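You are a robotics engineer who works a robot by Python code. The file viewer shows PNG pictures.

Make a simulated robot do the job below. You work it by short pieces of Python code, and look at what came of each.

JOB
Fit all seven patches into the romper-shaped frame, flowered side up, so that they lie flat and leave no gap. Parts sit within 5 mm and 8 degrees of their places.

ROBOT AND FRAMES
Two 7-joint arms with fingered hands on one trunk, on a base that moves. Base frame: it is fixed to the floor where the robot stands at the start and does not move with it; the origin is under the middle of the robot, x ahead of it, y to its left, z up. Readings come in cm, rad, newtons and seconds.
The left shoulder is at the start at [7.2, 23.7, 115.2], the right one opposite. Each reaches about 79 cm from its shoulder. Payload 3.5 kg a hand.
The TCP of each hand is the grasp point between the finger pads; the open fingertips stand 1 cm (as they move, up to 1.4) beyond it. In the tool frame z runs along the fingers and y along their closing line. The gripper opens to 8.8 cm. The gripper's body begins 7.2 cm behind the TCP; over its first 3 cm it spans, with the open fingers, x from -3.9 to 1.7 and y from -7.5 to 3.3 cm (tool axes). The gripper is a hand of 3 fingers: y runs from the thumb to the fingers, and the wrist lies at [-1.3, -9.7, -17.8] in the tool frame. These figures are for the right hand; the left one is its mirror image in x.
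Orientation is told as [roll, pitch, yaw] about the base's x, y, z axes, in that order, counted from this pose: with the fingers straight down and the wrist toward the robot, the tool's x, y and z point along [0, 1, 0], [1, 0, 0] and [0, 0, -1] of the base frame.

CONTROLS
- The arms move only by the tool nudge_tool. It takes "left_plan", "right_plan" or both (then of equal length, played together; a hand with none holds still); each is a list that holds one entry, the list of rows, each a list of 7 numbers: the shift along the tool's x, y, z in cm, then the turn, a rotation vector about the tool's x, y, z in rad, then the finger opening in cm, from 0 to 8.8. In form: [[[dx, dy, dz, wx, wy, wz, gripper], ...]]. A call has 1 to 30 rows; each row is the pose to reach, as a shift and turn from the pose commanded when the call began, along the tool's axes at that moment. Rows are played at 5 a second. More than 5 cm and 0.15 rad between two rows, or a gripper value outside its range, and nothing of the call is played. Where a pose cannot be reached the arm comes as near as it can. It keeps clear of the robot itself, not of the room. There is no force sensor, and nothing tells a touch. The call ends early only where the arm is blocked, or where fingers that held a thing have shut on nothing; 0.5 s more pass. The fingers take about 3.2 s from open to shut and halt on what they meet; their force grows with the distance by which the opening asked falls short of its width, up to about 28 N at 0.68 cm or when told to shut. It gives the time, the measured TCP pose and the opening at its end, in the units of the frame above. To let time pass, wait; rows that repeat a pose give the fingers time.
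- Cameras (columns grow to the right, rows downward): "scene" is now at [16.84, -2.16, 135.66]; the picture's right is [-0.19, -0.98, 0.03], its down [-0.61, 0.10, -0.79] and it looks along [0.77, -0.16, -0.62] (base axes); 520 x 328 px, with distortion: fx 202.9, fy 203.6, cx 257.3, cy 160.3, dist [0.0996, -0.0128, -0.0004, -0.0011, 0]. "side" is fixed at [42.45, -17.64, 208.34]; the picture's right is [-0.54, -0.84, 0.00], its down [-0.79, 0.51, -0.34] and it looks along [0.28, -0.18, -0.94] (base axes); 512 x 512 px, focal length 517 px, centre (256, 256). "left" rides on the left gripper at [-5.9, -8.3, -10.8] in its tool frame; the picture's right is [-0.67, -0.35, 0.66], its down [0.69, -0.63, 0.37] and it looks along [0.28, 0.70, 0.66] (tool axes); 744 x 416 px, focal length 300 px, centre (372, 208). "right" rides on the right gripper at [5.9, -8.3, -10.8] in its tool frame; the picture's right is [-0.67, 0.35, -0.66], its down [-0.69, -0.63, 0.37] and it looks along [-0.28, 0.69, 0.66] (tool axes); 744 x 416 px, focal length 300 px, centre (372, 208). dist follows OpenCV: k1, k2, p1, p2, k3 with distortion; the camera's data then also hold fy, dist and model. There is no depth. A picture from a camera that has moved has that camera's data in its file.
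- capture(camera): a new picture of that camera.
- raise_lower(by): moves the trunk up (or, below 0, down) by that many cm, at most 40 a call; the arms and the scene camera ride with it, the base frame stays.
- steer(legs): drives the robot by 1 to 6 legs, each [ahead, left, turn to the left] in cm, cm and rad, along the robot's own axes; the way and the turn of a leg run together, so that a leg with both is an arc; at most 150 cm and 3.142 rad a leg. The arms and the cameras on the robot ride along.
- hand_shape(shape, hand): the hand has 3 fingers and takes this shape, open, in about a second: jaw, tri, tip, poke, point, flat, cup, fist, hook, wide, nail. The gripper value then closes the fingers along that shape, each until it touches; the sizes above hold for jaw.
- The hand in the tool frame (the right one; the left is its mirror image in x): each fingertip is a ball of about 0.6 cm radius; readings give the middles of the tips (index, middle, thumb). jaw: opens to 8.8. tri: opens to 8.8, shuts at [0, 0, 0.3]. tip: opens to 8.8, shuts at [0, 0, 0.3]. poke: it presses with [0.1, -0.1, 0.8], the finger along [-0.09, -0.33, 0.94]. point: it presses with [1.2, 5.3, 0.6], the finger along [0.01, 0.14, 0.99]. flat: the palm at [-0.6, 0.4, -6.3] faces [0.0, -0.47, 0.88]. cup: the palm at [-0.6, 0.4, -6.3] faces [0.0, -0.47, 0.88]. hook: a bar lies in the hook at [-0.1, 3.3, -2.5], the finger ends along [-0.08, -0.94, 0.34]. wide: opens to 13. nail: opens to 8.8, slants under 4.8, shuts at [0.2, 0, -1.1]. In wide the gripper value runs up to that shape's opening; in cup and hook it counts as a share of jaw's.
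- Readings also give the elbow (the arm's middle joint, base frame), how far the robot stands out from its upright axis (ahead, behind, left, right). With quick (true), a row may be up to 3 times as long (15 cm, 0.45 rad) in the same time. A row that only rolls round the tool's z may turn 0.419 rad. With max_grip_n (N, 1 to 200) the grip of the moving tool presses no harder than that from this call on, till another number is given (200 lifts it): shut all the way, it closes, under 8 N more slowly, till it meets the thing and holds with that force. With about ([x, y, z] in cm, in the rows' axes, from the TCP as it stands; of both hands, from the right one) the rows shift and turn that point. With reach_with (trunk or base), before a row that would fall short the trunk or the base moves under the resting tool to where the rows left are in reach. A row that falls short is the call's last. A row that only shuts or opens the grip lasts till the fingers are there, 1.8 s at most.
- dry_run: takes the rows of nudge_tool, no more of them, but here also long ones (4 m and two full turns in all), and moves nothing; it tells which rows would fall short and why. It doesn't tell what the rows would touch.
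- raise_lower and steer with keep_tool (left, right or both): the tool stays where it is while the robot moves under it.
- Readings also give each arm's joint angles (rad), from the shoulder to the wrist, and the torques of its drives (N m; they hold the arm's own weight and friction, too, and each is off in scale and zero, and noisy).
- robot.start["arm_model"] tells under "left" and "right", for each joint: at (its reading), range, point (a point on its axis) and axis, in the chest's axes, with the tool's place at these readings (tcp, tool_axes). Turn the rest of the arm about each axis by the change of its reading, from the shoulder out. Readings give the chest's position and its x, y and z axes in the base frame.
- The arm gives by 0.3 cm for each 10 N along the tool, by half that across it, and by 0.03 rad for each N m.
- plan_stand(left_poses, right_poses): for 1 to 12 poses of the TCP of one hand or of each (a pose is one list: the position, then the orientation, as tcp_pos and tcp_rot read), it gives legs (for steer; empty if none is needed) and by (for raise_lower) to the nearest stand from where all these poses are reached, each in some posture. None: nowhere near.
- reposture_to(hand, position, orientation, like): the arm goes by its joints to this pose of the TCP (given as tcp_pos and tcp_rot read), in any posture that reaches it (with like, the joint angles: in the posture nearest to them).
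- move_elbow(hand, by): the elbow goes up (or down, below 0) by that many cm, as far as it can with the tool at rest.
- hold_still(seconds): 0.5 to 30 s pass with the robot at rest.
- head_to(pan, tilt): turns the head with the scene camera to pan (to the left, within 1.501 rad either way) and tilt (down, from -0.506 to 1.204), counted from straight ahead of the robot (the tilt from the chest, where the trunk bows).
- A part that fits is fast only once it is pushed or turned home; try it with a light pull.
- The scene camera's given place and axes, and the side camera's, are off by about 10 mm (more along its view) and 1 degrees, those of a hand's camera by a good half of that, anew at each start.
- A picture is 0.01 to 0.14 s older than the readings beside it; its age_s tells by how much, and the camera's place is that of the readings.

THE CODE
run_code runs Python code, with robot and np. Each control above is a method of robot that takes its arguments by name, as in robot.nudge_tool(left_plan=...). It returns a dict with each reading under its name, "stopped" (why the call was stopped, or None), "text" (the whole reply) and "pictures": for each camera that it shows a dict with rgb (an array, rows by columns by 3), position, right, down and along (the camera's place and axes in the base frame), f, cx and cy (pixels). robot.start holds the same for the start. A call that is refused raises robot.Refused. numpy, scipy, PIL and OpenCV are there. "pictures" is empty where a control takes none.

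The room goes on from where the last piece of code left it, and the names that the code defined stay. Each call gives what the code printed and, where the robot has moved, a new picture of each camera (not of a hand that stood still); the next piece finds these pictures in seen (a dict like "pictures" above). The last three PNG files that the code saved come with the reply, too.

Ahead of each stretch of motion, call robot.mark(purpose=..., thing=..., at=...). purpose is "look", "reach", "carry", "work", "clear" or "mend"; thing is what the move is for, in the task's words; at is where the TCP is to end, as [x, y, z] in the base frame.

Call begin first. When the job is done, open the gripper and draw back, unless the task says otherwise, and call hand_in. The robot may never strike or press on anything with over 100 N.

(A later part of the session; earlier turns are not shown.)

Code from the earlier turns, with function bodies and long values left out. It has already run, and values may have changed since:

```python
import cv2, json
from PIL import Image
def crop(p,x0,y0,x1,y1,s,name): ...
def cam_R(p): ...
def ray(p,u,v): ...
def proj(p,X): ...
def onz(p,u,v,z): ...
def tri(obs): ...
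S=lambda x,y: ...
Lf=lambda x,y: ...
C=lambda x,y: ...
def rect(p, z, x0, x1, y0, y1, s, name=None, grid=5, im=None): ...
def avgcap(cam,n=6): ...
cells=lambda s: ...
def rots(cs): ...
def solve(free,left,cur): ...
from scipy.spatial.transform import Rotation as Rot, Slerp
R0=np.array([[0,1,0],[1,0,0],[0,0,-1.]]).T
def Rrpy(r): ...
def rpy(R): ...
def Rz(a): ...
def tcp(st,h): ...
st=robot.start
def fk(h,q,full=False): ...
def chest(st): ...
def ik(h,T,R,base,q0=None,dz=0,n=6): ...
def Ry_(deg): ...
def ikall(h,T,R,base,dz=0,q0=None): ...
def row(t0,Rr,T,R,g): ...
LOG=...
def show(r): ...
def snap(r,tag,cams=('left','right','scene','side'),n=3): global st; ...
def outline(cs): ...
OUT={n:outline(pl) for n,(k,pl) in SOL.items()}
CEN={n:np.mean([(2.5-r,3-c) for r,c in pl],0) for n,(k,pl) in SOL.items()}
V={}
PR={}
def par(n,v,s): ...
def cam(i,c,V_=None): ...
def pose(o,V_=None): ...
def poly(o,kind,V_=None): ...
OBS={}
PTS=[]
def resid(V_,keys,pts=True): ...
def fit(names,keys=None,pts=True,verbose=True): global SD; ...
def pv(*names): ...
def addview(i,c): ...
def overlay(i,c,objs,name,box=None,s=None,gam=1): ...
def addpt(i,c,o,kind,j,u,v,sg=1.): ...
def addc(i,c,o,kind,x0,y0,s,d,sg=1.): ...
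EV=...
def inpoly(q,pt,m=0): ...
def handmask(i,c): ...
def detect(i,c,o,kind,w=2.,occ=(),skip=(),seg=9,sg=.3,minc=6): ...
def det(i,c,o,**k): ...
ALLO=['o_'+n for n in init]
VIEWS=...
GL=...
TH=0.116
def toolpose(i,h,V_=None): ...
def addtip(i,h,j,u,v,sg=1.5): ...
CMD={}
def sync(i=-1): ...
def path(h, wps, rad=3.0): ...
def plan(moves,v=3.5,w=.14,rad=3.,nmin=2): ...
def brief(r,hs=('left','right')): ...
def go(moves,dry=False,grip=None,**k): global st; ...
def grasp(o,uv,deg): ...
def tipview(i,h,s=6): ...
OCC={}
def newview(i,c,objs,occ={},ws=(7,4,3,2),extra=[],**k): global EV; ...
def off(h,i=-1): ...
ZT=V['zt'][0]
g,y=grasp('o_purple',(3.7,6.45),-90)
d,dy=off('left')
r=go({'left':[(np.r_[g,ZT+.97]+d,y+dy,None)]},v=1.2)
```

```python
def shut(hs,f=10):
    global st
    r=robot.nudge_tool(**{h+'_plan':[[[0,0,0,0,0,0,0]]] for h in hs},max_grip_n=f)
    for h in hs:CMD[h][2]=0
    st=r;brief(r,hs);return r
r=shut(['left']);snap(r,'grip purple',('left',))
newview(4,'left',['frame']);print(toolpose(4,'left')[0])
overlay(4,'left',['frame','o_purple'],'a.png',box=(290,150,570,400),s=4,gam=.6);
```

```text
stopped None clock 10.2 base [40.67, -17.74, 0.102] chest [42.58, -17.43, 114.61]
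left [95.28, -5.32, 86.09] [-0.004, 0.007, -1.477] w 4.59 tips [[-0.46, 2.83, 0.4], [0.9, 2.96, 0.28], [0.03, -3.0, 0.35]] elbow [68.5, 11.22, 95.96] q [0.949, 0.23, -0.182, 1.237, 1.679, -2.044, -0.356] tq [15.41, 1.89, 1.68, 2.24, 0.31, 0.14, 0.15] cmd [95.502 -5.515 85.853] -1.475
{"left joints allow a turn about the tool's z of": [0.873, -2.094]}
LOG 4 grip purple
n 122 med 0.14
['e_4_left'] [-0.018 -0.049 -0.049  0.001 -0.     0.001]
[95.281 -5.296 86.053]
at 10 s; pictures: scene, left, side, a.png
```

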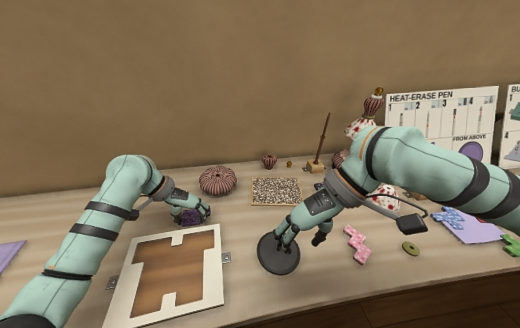

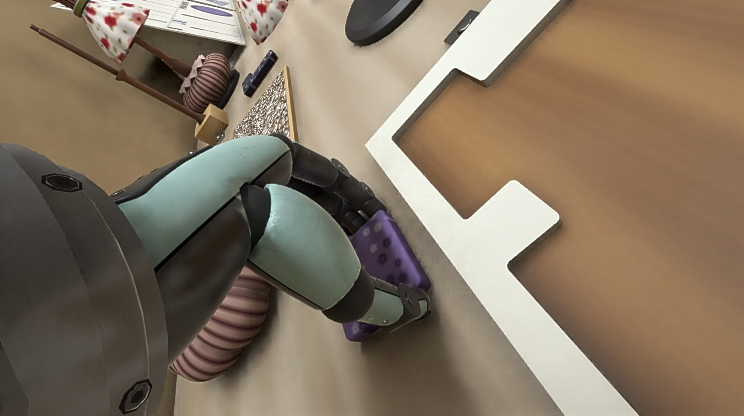

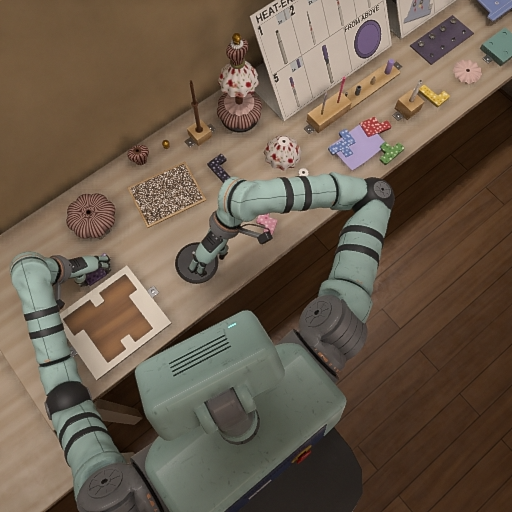

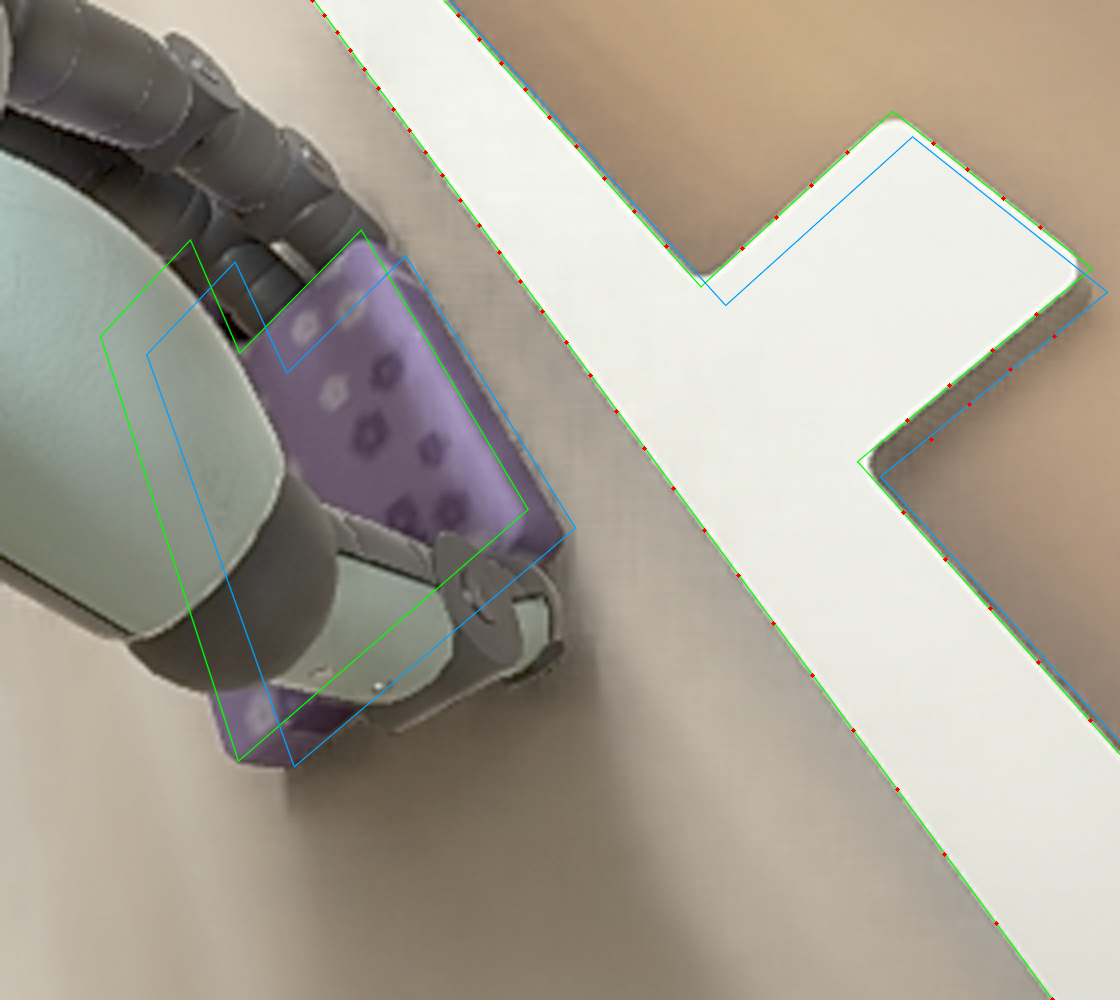

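```python
TS=30;TR_=6.5
def tex(i,c,o):
    p=cam(i,c);t,R=pose(o);N=int(2*TR_*TS);uu,vv=np.meshgrid(np.arange(N)+.5,np.arange(N)+.5)
    Lc=np.stack([TR_-vv/TS,TR_-uu/TS,0*uu],-1);q=(proj(p,Lc.reshape(-1,3)@R.T+t)-.5).reshape(N,N,2).astype(np.float32)
    im=cv2.remap(p['rgb'],q[...,0],q[...,1],cv2.INTER_CUBIC)
    pl=(poly(o,'top')-t)@R;m=np.zeros((N,N),np.uint8);cv2.fillPoly(m,[np.round(np.c_[TR_-pl[:,1],TR_-pl[:,0]]*TS).astype(np.int32)],1)
    m=cv2.erode(m,np.ones((7,7),np.uint8)).astype(np.float32)
    g=np.log(im.astype(np.float32).mean(2)+12);G=lambda a,s:cv2.GaussianBlur(a,(0,0),s)
    f=(G(g*m,1.6)/(G(m,1.6)+1e-4)-G(g*m,7)/(G(m,7)+1e-4))*m
    hm=cv2.remap(handmask(i,c).astype(np.uint8),q[...,0],q[...,1],cv2.INTER_NEAREST)
    return im,f,m,hm
FP={}
def match(ref,i,c,o,sr=8,thr=.75,hw=11):
    _,f0,m0,h0=tex(*ref);_,f1,_,_=tex(i,c,o)
    pts=cv2.goodFeaturesToTrack(f0,40,.03,14,mask=cv2.erode(m0.astype(np.uint8),np.ones((9,9),np.uint8)),blockSize=13)[:,0].astype(int)
    p=cam(i,c);t,R=pose(o);out=[]
    for x,y in pts:
        n=cv2.matchTemplate(f1[y-hw-sr:y+hw+sr+1,x-hw-sr:x+hw+sr+1],f0[y-hw:y+hw+1,x-hw:x+hw+1],cv2.TM_CCOEFF_NORMED)
        b,a=np.unravel_index(n.argmax(),n.shape)
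        if n[b,a]<thr or min(a,b)==0 or max(a,b)==2*sr:continue
        Hs=-np.array([[n[b,a-1]-2*n[b,a]+n[b,a+1],(n[b+1,a+1]+n[b-1,a-1]-n[b+1,a-1]-n[b-1,a+1])/4],[0,n[b-1,a]-2*n[b,a]+n[b+1,a]]]);Hs[1,0]=Hs[0,1]
        ev=np.linalg.eigvalsh(Hs)
        if ev[0]<.15*ev[1]:continue
        dd=np.linalg.solve(Hs,[(n[b,a+1]-n[b,a-1])/2,(n[b+1,a]-n[b-1,a])/2])
        x1,y1=x+a-sr+dd[0],y+b-sr+dd[1]
        L=lambda x,y:np.array([TR_-(y+.5)/TS,TR_-(x+.5)/TS,0])
        out.append(np.r_[L(x,y),proj(p,t+R@L(x1,y1))[0]])
    FP[i,c,o]=np.array(out).reshape(-1,5)
def fpres(k,W):
    i,c,o=k;A=FP[k];t,R=pose(o,W);return ((proj(cam(i,c,W),A[:,:3]@R.T+t)-A[:,3:])/.35).ravel()
def track(ref,i,cs,o,srs=(12,6,4),edges=False):
    global PTS
    old=PTS
    try:
        for sr in srs:
            for c in cs:
                match(ref,i,c,o,sr)
                if edges and sr==srs[-1]:det(i,c,o,w=1.5,sg=.5)
            PTS=[(lambda W,k=(i,c,o):fpres(k,W)) for c in cs if len(FP[i,c,o])]
            fit([o],[k for k in OBS if k[0]==i and k[2]==o] if edges and sr==srs[-1] else [],verbose=False)
        print(o,V[o],'+-',SD[o],[(len(FP[i,c,o]),np.median(np.abs(fpres((i,c,o),V))).round(2)) for c in cs if len(FP[i,c,o])])
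    finally:PTS=old
def texview(ref,i,c,o,name):
    a=tex(*ref)[0];b=tex(i,c,o)[0];b=(255*(b/255.)**.7).astype(np.uint8)
    a=cv2.resize(a,None,fx=1.5,fy=1.5);b=cv2.resize(b,None,fx=1.5,fy=1.5)
    for im in(a,b):
        for f in FP[i,c,o]:cv2.circle(im,(int((TR_-f[1])*TS*1.5),int((TR_-f[0])*TS*1.5)),2,(255,0,0),-1)
    Image.fromarray(np.hstack([a,b])).save(name)
fit(GL+ALLO+EV);pv('frame','zt','cp','th','dep','m_left')
REF={'purple':(1,'left','o_purple')}
par('o_purple_4',V['o_purple'],[1,1,1e-5,1e-5,1e-5,.2]);track(REF['purple'],4,['left'],'o_purple_4')
par('o_purple_3',V['o_purple'],[1,1,1e-5,1e-5,1e-5,.2]);track(REF['purple'],3,['left'],'o_purple_3')
par('o_purple_2',V['o_purple'],[1,1,1e-5,1e-5,1e-5,.2]);track(REF['purple'],2,['left'],'o_purple_2');print(V['o_purple'])
texview(REF['purple'],4,'left','o_purple_4','a.png')
```

```text
n 1139 med 0.17
frame [83.182 -3.594 86.105  0.     0.     0.116] +- [0.049 0.044 0.068 0.    0.    0.002]
zt [85.108] +- [0.069]
cp [0.13] +- [0.007]
th [0.973] +- [0.021]
dep [0.612] +- [0.004]
m_left [-0.45   0.538 -0.652 -0.    -0.002 -0.002] +- [0.047 0.044 0.076 0.001 0.001 0.001]
o_purple_4 [97.171 -6.026  0.     0.     0.     0.078] +- [0.008 0.012 0.    0.    0.    0.005] [(10, np.float64(0.72))]
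o_purple_3 [97.178 -6.034  0.     0.     0.     0.105] +- [0.008 0.01  0.    0.    0.    0.004] [(11, np.float64(0.44))]
o_purple_2 [97.148 -6.021  0.     0.     0.     0.103] +- [0.005 0.005 0.    0.    0.    0.002] [(25, np.float64(0.27))]
[97.126 -5.939  0.     0.     0.     0.101]
at 10 s; pictures: a.png
```

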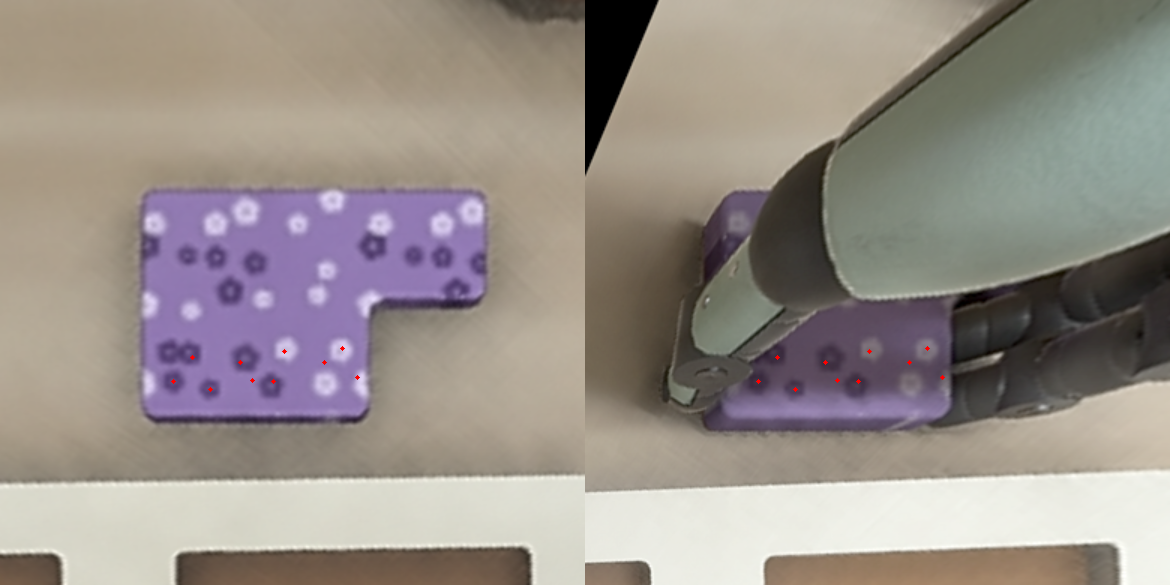

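```python
def addpar(ref,i,c,o,sr=8):
    match(ref,i,c,o,sr);A=FP[i,c,o].copy();t,R=pose(ref[2]);q0=proj(cam(*ref[:2]),A[:,:3]@R.T+t)
    def f(W):
        p=cam(ref[0],ref[1],W);t,R=pose(ref[2],W);d=np.c_[(q0-[p['cx'],p['cy']])/p['f'],np.ones(len(q0))]@cam_R(p)
        X=p['position']+d*(((t-p['position'])@R[:,2])/(d@R[:,2]))[:,None]
        return ((proj(cam(i,c,W),X)-A[:,3:])/.35).ravel()
    PTS.append(f);print('added',len(A))
addpar(REF['purple'],2,'left','o_purple');addpar(REF['purple'],3,'left','o_purple')
fit(GL+ALLO+EV)
for i in(1,2,3):det(i,'left','o_purple',w=1.5,occ=['frame'])
fit(GL+ALLO+EV);pv('frame','a','zt','cp','th','dep','m_left','o_purple','b_left');print([np.median(np.abs(f(V))) for f in PTS[-2:]])
overlay(2,'left',['o_purple'],'a.png',gam=.7);overlay(1,'left',['o_purple'],'b.png',gam=.8);
```

```text
added 24
added 10
n 1207 med 0.19
n 1194 med 0.17
frame [83.188 -3.598 86.087  0.     0.     0.115] +- [0.049 0.044 0.068 0.    0.    0.002]
a [2.604] +- [0.004]
zt [85.083] +- [0.069]
cp [0.156] +- [0.006]
th [1.087] +- [0.016]
dep [0.613] +- [0.004]
m_left [-0.448  0.55  -0.635  0.001 -0.002 -0.001] +- [0.046 0.044 0.076 0.001 0.001 0.001]
o_purple [97.086 -5.937  0.     0.     0.     0.1  ] +- [0.054 0.052 0.    0.    0.    0.003]
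b_left [0.145 0.255] +- [0.033 0.057]
[np.float64(0.2755757309359654), np.float64(0.49202175623081856)]
at 10 s; pictures: a.png, b.png
```

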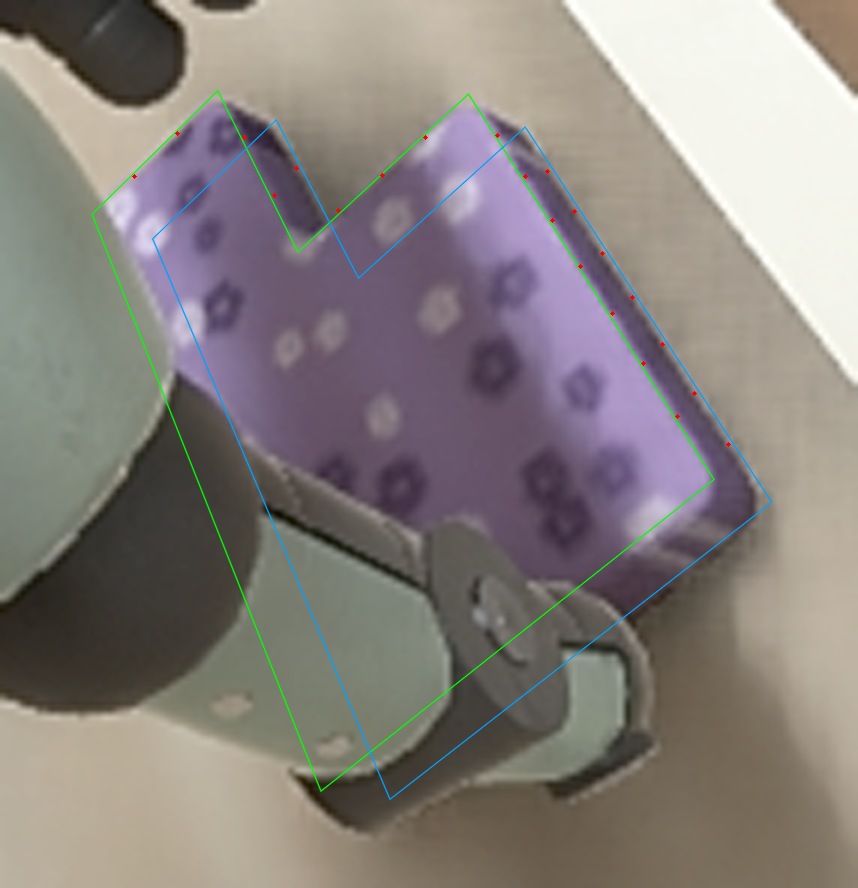

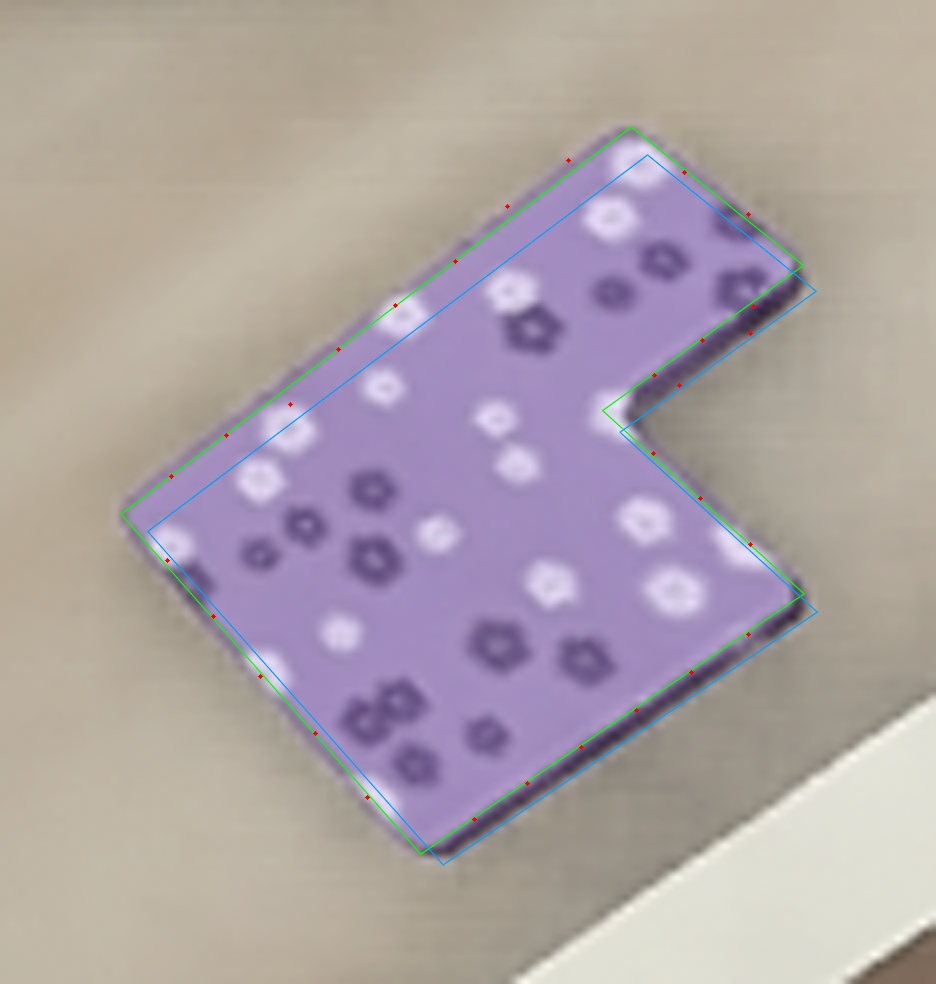

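```python
par('cb',.1,.1);GL.append('cb')
def poly(o,kind,V_=None):
    V_=V_ or V;a=V_['a'][0];t,R=pose(o,V_)
    if o=='frame':
        if kind in('in','inb'):L,N=OUT['pocket'];xy=(L*a+N*V_['cf'][0])[::-1];z=0 if kind=='in' else -V_['dep'][0]
        else:N=np.array([[-1,-1],[1,-1],[1,1],[-1,1.]]);xy=N*(np.array([3,3.5])*a+V_['mar'][0]);z=0 if kind=='out' else V_['zt'][0]-t[2]
    else:
        n=o.split('_')[1];L,N=OUT[n];xy=(L-CEN[n])*a-N*V_['cp' if kind=='top' else 'cb'][0];z=0 if kind=='top' else -V_['th'][0]
    return np.c_[xy,np.full(len(xy),z)]@R.T+t
fit(GL+ALLO+EV);pv('frame','a','zt','cp','cb','th','dep','m_left','o_purple','b_left')
track(REF['purple'],4,['left'],'o_purple_4')
INH={}
def sethold(h,i,o):
    t,R=toolpose(i,h);tp,Rp=pose(o);INH[h]=(o.split('_')[1],R.T@(tp-t),R.T@Rp);print('in hand',INH[h][1],Rot.from_matrix(R0@INH[h][2]).as_euler('xyz'))
def nominal(n,duv=(0,0)):
    t,R=pose('frame');return t+R@np.r_[CEN[n]*V['a'][0]+duv,V['th'][0]-V['dep'][0]]
def target(h,lift,duv=(0,0)):
    n,tl,Rl=INH[h];yaw=V['frame'][5]-Rot.from_matrix(R0@Rl).as_euler('xyz')[2];yaw=(yaw+np.pi)%(2*np.pi)-np.pi
    return nominal(n,duv)+[0,0,lift]-Rz(yaw)@R0@tl,yaw
def rel(o):
    n=o.split('_')[1];t,R=pose(o);tf,Rf=pose('frame');d=Rf.T@(t-nominal(n));e=np.degrees(Rot.from_matrix(Rf.T@R).as_euler('xyz'))
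    print(o,'off place (u,v,z)',d,'deg',e,'bottom z over floor',(poly(o,'bot')[:,2]-tf[2]+V['dep'][0]).round(2));return d,e
def held(h,i,cs=None,sg=[.1,.1,.04,.03,.03,.03],**k):
    n,tl,Rl=INH[h];t,R=toolpose(i,h);Rp=R@Rl;yaw=np.arctan2(Rp[1,0],Rp[0,0]);rv=Rot.from_matrix(Rp@Rz(-yaw)).as_rotvec()
    o='h_%s_%d'%(n,i);par(o,np.r_[t+R@tl,rv[:2],yaw],sg);rel(o);track(REF[n],i,cs or [h],o,**k);rel(o);return o
sethold('left',4,'o_purple_4')
T,y=target('left',1.1);d,dy=off('left');print(T,y,d,dy)
c=CMD['left'][0]
robot.mark(purpose='carry',thing='purple patch',at=[float(v) for v in target('left',.3)[0]])
r=go({'left':[(c+[0,0,3.5],None,None),(T+d+[0,0,2],y,None),(T+d,y,None)]},v=1.8,rad=1.8);snap(r,'hover purple')
newview(5,'left',['frame']);o=held('left',5)
overlay(5,'left',['frame',o],'a.png',box=(290,150,570,400),s=4,gam=.6);
```

```text
n 1194 med 0.16
frame [83.195 -3.597 86.088  0.     0.     0.115] +- [0.049 0.044 0.068 0.    0.    0.002]
a [2.603] +- [0.004]
zt [85.057] +- [0.069]
cp [0.138] +- [0.006]
cb [0.22] +- [0.012]
th [1.124] +- [0.018]
dep [0.614] +- [0.004]
m_left [-0.442  0.553 -0.628  0.001 -0.002 -0.001] +- [0.046 0.044 0.076 0.001 0.001 0.001]
o_purple [97.074 -5.924  0.     0.     0.     0.1  ] +- [0.054 0.052 0.    0.    0.    0.003]
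b_left [0.16 0.01] +- [0.033 0.067]
o_purple_4 [97.093 -5.917  0.     0.     0.     0.073] +- [0.009 0.014 0.    0.    0.    0.006] [(8, np.float64(0.72))]
in hand [ 1.729  0.807 -0.114] [-0.007 -0.004  1.549]
[86.145  3.284 87.585] -1.4341789379883072 [ 0.207 -0.239 -0.228] 0.0019095527382819721
stopped None clock 13.2 base [40.67, -17.74, 0.102] chest [42.54, -17.38, 114.62]
left [86.03, 3.11, 87.48] [-0.002, 0.004, -1.439] w 4.54 tips [[-0.46, 2.83, 0.4], [0.9, 2.96, 0.28], [-0.11, -3.0, 0.26]] elbow [61.29, 20.11, 92.7] q [0.658, 0.496, -0.148, 1.742, 1.972, -2.173, -0.115] tq [12.75, 3.52, 2.85, 1.73, 0.26, 0.25, 0.12] cmd [86.353  3.045 87.357] -1.434
{"left joints allow a turn about the tool's z of": [3.84, -2.269]}
LOG 5 hover purple
n 199 med 0.24
['e_5_left'] [ 0.042  0.043 -0.015 -0.     0.001  0.   ]
h_purple_5 off place (u,v,z) [-0.07  -0.038  1.011] deg [-0.212 -0.064 -0.27 ] bottom z over floor [1.01 1.02 1.03 1.03 1.   1.  ]
h_purple_5 [87.869  2.715 87.6   -0.003 -0.006  0.135] +- [0.028 0.039 0.036 0.008 0.019 0.005] [(10, np.float64(0.31))]
h_purple_5 off place (u,v,z) [-0.099  0.007  1.001] deg [-0.212 -0.327  1.127] bottom z over floor [0.99 1.01 1.02 1.03 1.   0.97]
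at 13 s; pictures: scene, left, side, a.png
```

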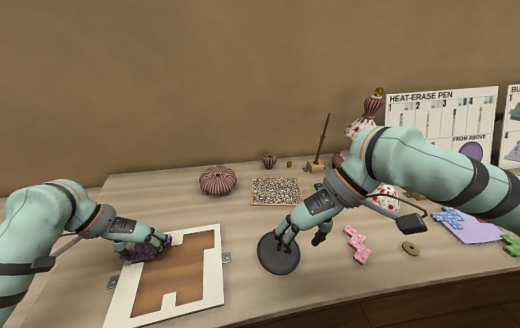

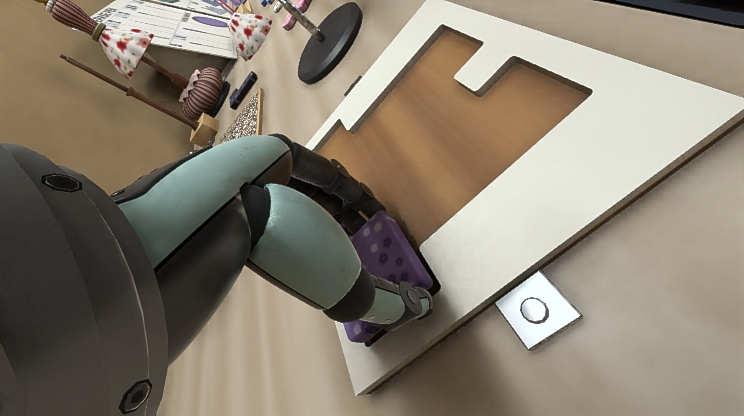

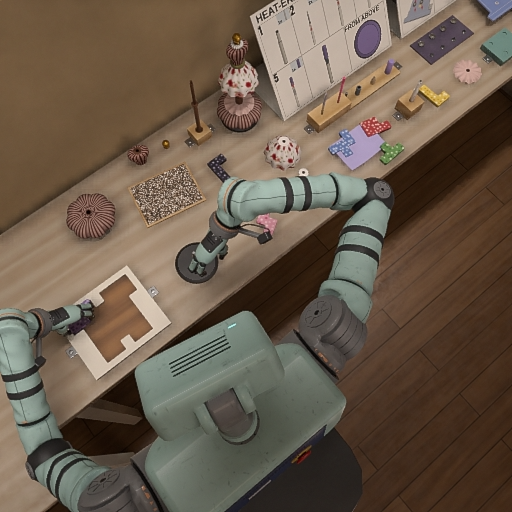

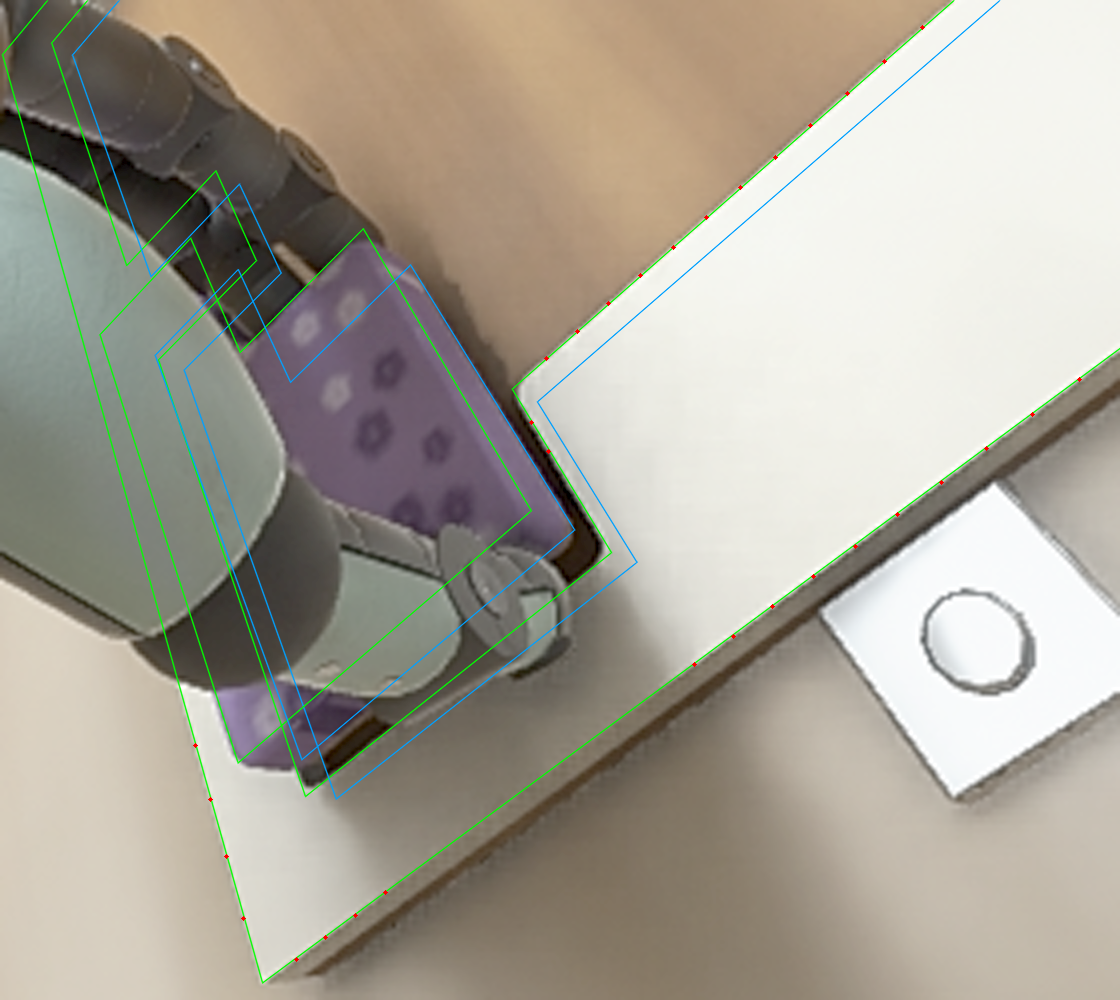

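```python
def lower(h,i,o,lift,duv=(0,0)):
    sethold(h,i,o);T,y=target(h,lift,duv);d,dy=off(h,i);print('step',T+d-CMD[h][0],y+dy-CMD[h][1])
    mid=T+d;mid[2]=CMD[h][0][2]-.15
    return go({h:[(mid,y+dy,None),(T+d,y+dy,None)]},v=.25,rad=.1,nmin=3)
r=lower('left',5,o,.48);snap(r,'in purple',('left',))
newview(6,'left',['frame']);o=held('left',6)
overlay(6,'left',['frame',o],'a.png',box=(290,150,570,400),s=4,gam=.6);
```

```text
in hand [ 1.7    0.762 -0.104] [-0.007 -0.009  1.574]
step [ 0.11   0.039 -0.529] -0.01969851778202303
stopped None clock 14.3 base [40.67, -17.74, 0.102] chest [42.4, -17.37, 114.71]
left [86.22, 3.29, 87.05] [-0.003, 0.005, -1.454] w 4.5 tips [[-0.46, 2.83, 0.4], [0.9, 2.96, 0.28], [-0.11, -3.0, 0.26]] elbow [61.28, 19.53, 92.47] q [0.66, 0.473, -0.133, 1.717, 1.972, -2.204, -0.131] tq [12.31, 3.46, 2.77, 1.74, 0.2, 0.08, 0.16] cmd [86.463  3.085 86.828] -1.454
{"left joints allow a turn about the tool's z of": [3.84, -2.269]}
LOG 6 in purple
n 197 med 0.22
['e_6_left'] [-0.022  0.017 -0.02  -0.    -0.     0.   ]
h_purple_6 off place (u,v,z) [0.097 0.077 0.563] deg [-0.16  -0.354  0.269] bottom z over floor [0.55 0.57 0.57 0.59 0.57 0.54]
h_purple_6 [88.043  2.804 87.161  0.003 -0.006  0.115] +- [0.027 0.04  0.036 0.008 0.019 0.005] [(10, np.float64(0.21))]
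h_purple_6 off place (u,v,z) [0.084 0.075 0.562] deg [ 0.145 -0.364 -0.004] bottom z over floor [0.54 0.56 0.55 0.57 0.58 0.55]
at 14 s; pictures: scene, left, side, a.png
```

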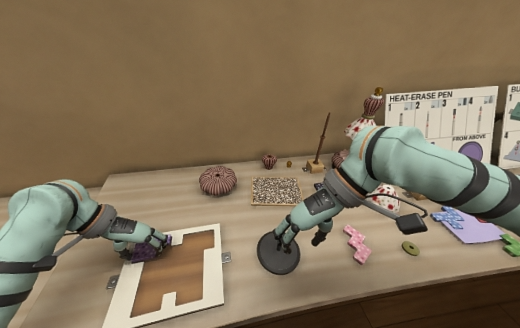

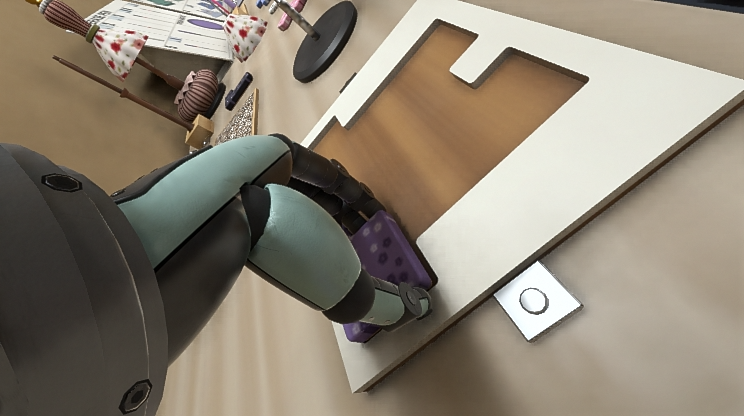

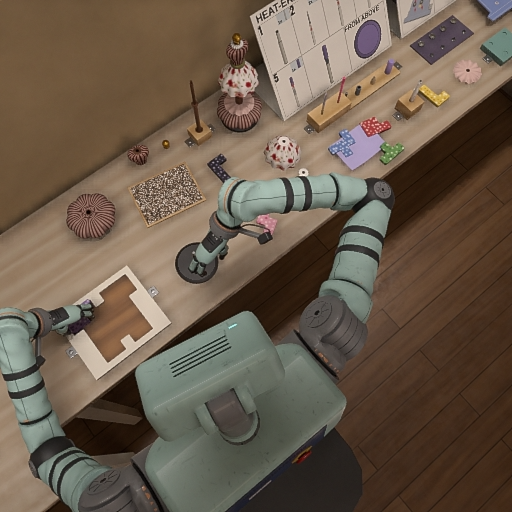

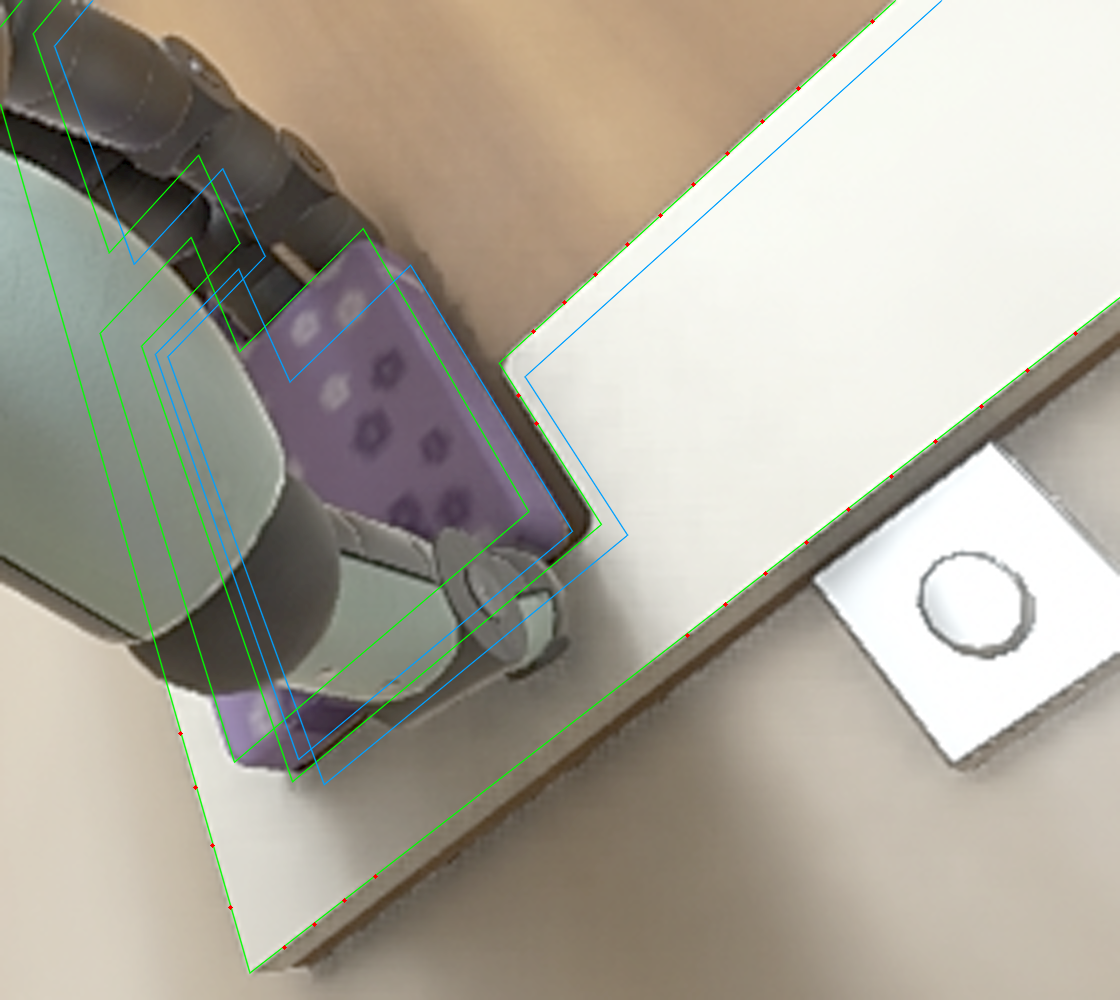

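```python
def release(h,w,dxyz=(0,0,0),dyaw=0):
    global st
    Rr=Rz(CMD[h][1])@R0;dw=Rz(TH)@np.array(dxyz,float);d=[float(x) for x in Rr.T@dw]
    rows=([[*d,0,0,-dyaw,0]]*2 if np.any(dxyz) or dyaw else [])+[[*d,0,0,-dyaw,w]]
    r=robot.nudge_tool(**{h+'_plan':[rows]});CMD[h]=[CMD[h][0]+dw,CMD[h][1]+dyaw,w];st=r;brief(r,[h]);return r
r=release('left',6.0,(-.04,-.03,-.1));snap(r,'released purple',('left',))
def placed(n,i,cs,z=.05,tilt=.02,**k):
    o='p_%s_%d'%(n,i);t=nominal(n);par(o,[t[0],t[1],0,0,0,V['frame'][5]],[.3,.3,z,tilt,tilt,.1]);track(REF[n],i,cs,o,**k);rel(o);return o
newview(7,'left',['frame']);o=placed('purple',7,['left'],z=.2,tilt=.05)
overlay(7,'left',['frame',o],'a.png',box=(290,150,570,400),s=4,gam=.6);
```

```text
stopped None clock 16.2 base [40.67, -17.74, 0.102] chest [42.44, -17.33, 114.71]
left [86.25, 3.21, 86.83] [-0.005, 0.005, -1.454] w 6.17 tips [[-0.5, 3.58, 0.42], [0.88, 3.6, 0.36], [0.04, -3.86, 0.32]] elbow [61.32, 19.77, 92.54] q [0.654, 0.475, -0.133, 1.723, 1.972, -2.203, -0.131] tq [12.92, 3.72, 2.62, 1.96, 0.45, 0.19, 0.19] cmd [86.427  3.05  86.728] -1.454
{"left joints allow a turn about the tool's z of": [3.84, -2.269]}
LOG 7 released purple
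n 195 med 0.21
['e_7_left'] [-0.004  0.03   0.061  0.     0.001 -0.001]
p_purple_7 [87.897  2.72   0.059  0.001  0.002  0.124] +- [0.049 0.069 0.083 0.011 0.015 0.005] [(12, np.float64(0.23))]
p_purple_7 off place (u,v,z) [-0.07   0.008  0.059] deg [0.046 0.126 0.503] bottom z over floor [0.06 0.06 0.06 0.05 0.06 0.07]
at 16 s; pictures: scene, left, side, a.png
```

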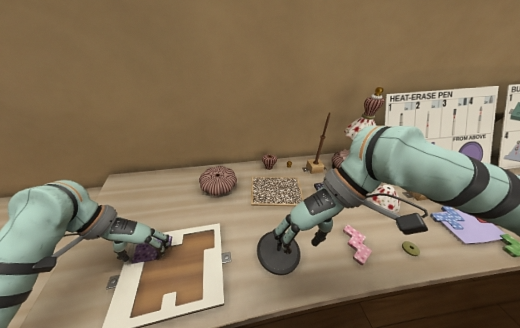

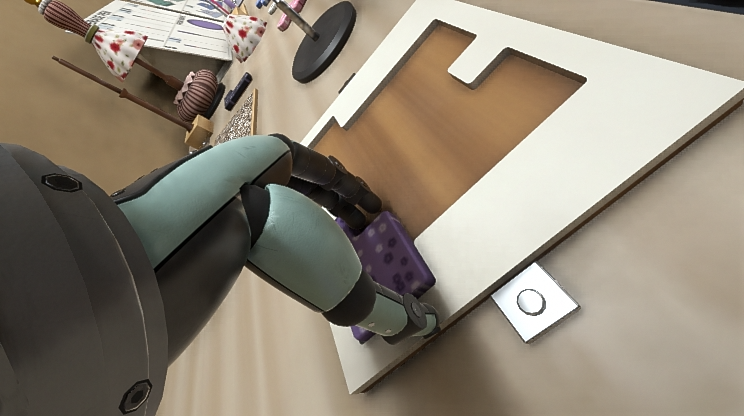

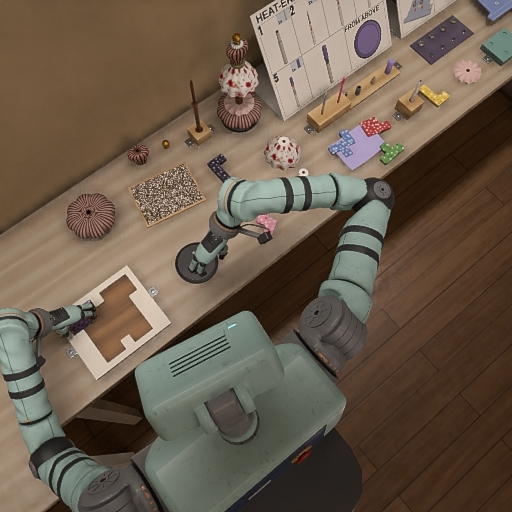

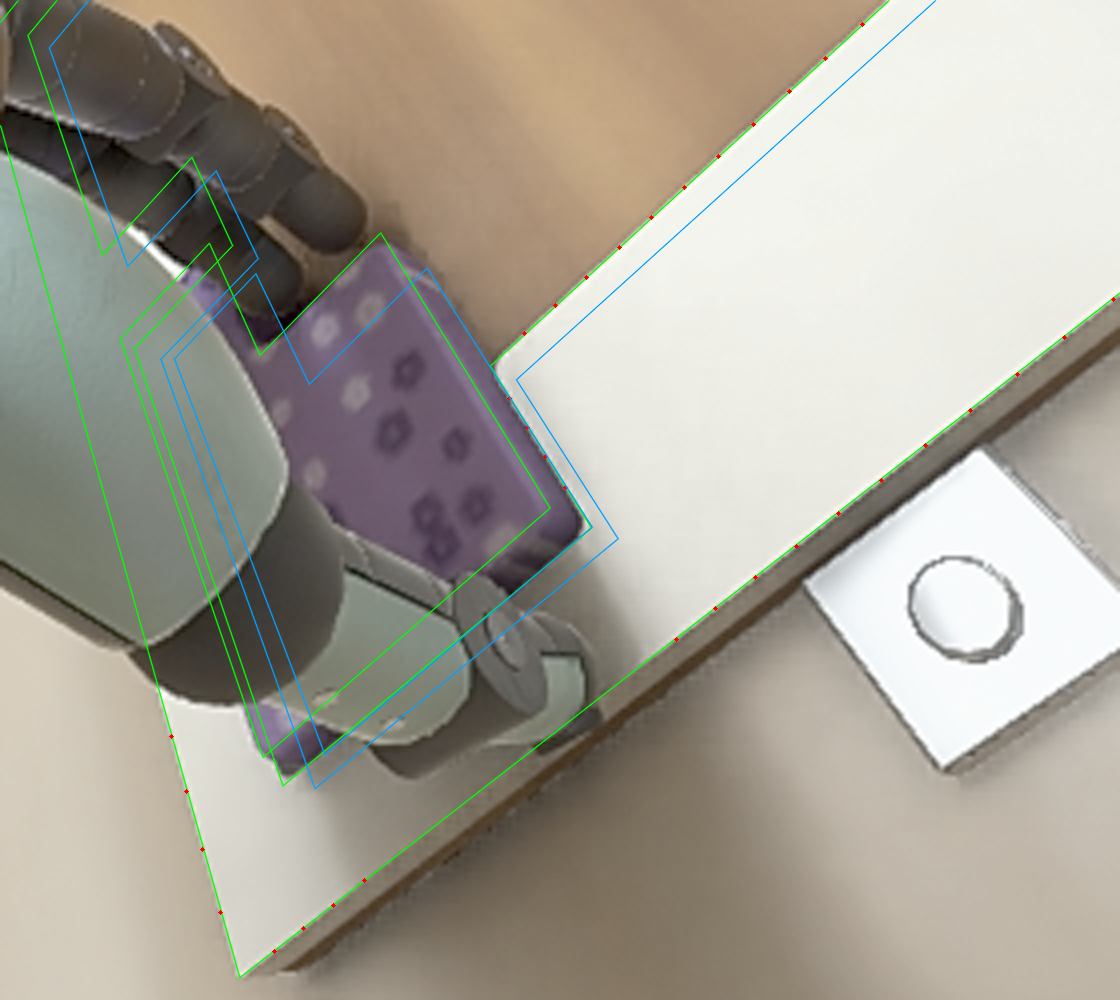

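```python
SH=82.5*np.array([np.sin(.115),-np.cos(.115),0])
gb,yb=grasp('o_blue',(-1.55,-2.6),-90);gy,yy=grasp('o_yellow',(3.9,.15),0);print(gb,yb,gy,yy)
c=CMD['left'][0];T=np.r_[gb,97.5]-SH
robot.mark(purpose='clear',thing='purple patch',at=[float(v) for v in T])
r=go({'left':[(c+[0,0,3.5],None,None),(T,yb,4.0)]},v=2.5,rad=2);snap(r,'clear purple')
newview(8,'left',['frame'],occ={'frame':[o]});newview(8,'scene',['frame'],occ={'frame':[o]},ws=(2,))
o=placed('purple',8,['left'],z=.2,tilt=.05,edges=True);PL={'purple':o}
overlay(8,'left',['frame',o],'a.png',gam=.8);
```

```text
[ 90.377 -79.147] -1.59245299690092 [  92.765 -110.456] 1.7026442203091567
stopped None clock 18.1 base [40.67, -17.74, 0.102] chest [42.43, -17.32, 114.76]
left [80.64, 2.9, 97.59] [0.002, 0.001, -1.591] w 3.88 tips [[-0.47, 2.59, 0.47], [0.89, 2.59, 0.27], [-0.02, -2.41, 0.31]] elbow [62.62, 25.64, 98.58] q [0.782, 0.745, -0.201, 1.983, 2.377, -2.213, 0.126] tq [12.45, 4.14, 3.99, -0.15, 0.35, 0.15, 0.1] cmd [80.91   2.808 97.5  ] -1.592
{"left joints allow a turn about the tool's z of": [0.698, -2.094]}
LOG 8 clear purple
n 138 med 0.12
['e_8_left'] [-0.027  0.018  0.024  0.002  0.    -0.   ]
n 60 med 0.16
['e_8_scene'] [-0.021 -0.072 -0.062  0.001 -0.001  0.001]
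p_purple_8 [87.891  2.745  0.089 -0.004 -0.008  0.127] +- [0.04  0.028 0.071 0.007 0.007 0.003] [(27, np.float64(0.27))]
p_purple_8 off place (u,v,z) [-0.074  0.033  0.089] deg [-0.262 -0.419  0.703] bottom z over floor [0.08 0.1  0.11 0.12 0.09 0.05]
at 18 s; pictures: scene, left, side, a.png
```

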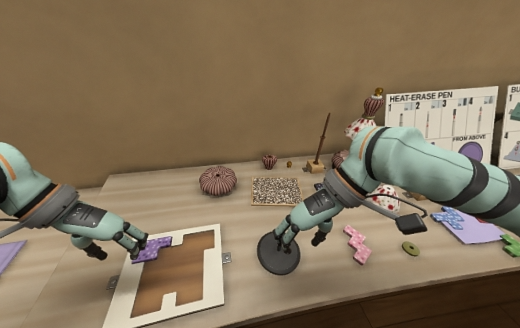

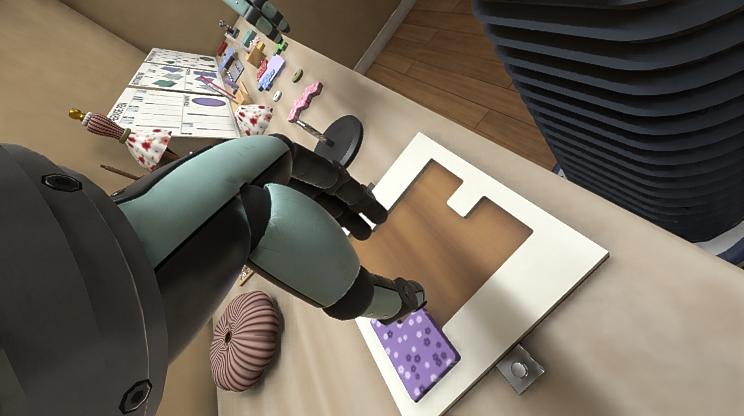

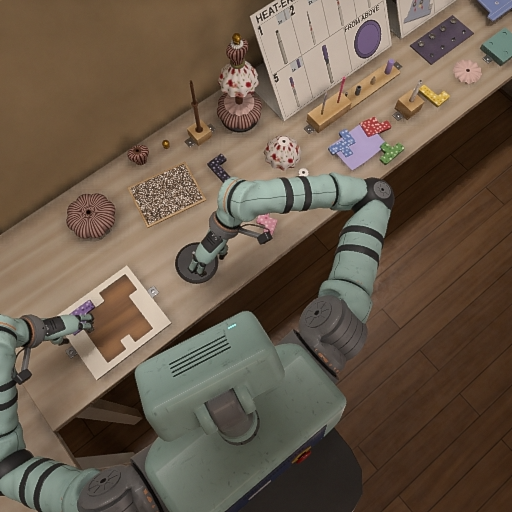

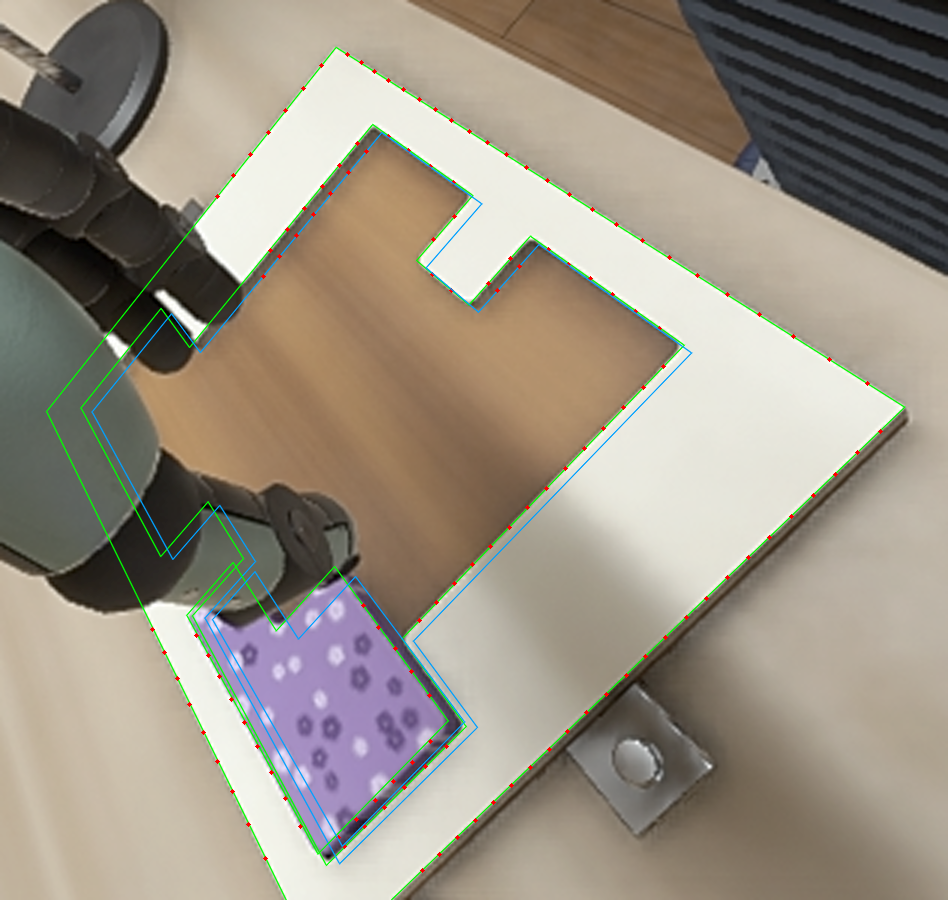

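```python
par('th',1.2,1e-5);par('dep',.6,.01);V['zt'][0]=84.99
for k in list(OBS):
    if k[3]=='outb':del OBS[k]
def det(i,c,o,**k):
    for kind in(('in','out','inb') if o=='frame' else('top',) if o[0]=='p' else('top','bot')):detect(i,c,o,kind,**k)
fit(GL+ALLO+EV);pv('frame','a','zt','cp','cb','dep','m_left','m_right','m_scene');ZT=V['zt'][0]
def drive(xy,tag):
    global st
    b=np.array(st['robot x, y, heading']);d=Rz(-b[2])[:2,:2]@(np.array(xy)-b[:2]);print('leg',d)
    r=robot.steer(legs=[[float(d[0]),float(d[1]),0.]]);st=r;b2=np.array(r['robot x, y, heading'])
    for h in CMD:
        CMD[h][0]=Rz(b2[2]-b[2])@(CMD[h][0]-[b[0],b[1],0])+[b2[0],b2[1],0];CMD[h][1]+=b2[2]-b[2]
    brief(r);snap(r,tag);return r
STA=np.array([40.67,-17.74]);STB=STA+SH[:2]
robot.mark(purpose='reach',thing='blue and yellow patches',at=[float(gb[0]),float(gb[1]),97.5])
r=drive(STB,'far1')
```

```text
n 1874 med 0.13
frame [83.228 -3.673 86.071  0.     0.     0.114] +- [0.017 0.016 0.059 0.    0.    0.001]
a [2.601] +- [0.003]
zt [84.959] +- [0.06]
cp [0.136] +- [0.006]
cb [0.246] +- [0.01]
dep [0.607] +- [0.003]
m_left [-0.457  0.54  -0.548  0.001 -0.002 -0.001] +- [0.039 0.031 0.052 0.001 0.001 0.001]
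m_right [-0.105  0.355 -0.711  0.002  0.001 -0.008] +- [0.065 0.058 0.1   0.002 0.002 0.002]
m_scene [ 0.901 -0.019  0.609  0.009  0.006 -0.009] +- [0.111 0.119 0.098 0.002 0.002 0.002]
leg [  1.072 -82.493]
stopped None clock 22.6 base [50.48, -100.52, 0.113] chest [52.22, -100.05, 114.71]
left [90.26, -79.45, 97.65] [0.002, -0.002, -1.582] w 3.94 tips [[-0.47, 2.59, 0.47], [0.89, 2.59, 0.27], [-0.1, -2.8, 0.29]] elbow [72.17, -56.72, 98.81] q [0.782, 0.745, -0.201, 1.981, 2.377, -2.213, 0.126] tq [12.81, 3.98, 3.79, -0.21, 0.28, 0.25, 0.14] cmd [ 90.491 -79.531  97.5  ] -1.581
right [87.61, -112.21, 101.3] [0.004, 0.001, 1.699] w 3.99 tips [[0.54, 2.48, 0.27], [-0.91, 2.57, 0.25], [0.04, -2.76, 0.2]] elbow [78.8, -147.0, 111.03] q [0.935, 1.264, -0.511, 2.271, 2.321, -1.499, -0.003] tq [9.7, 7.17, 4.07, -0.3, 0.23, 0.09, 0.03] cmd [  87.943 -112.369  101.   ] 1.698
LOG 9 far1
at 23 s; pictures: scene, right, left, side
```

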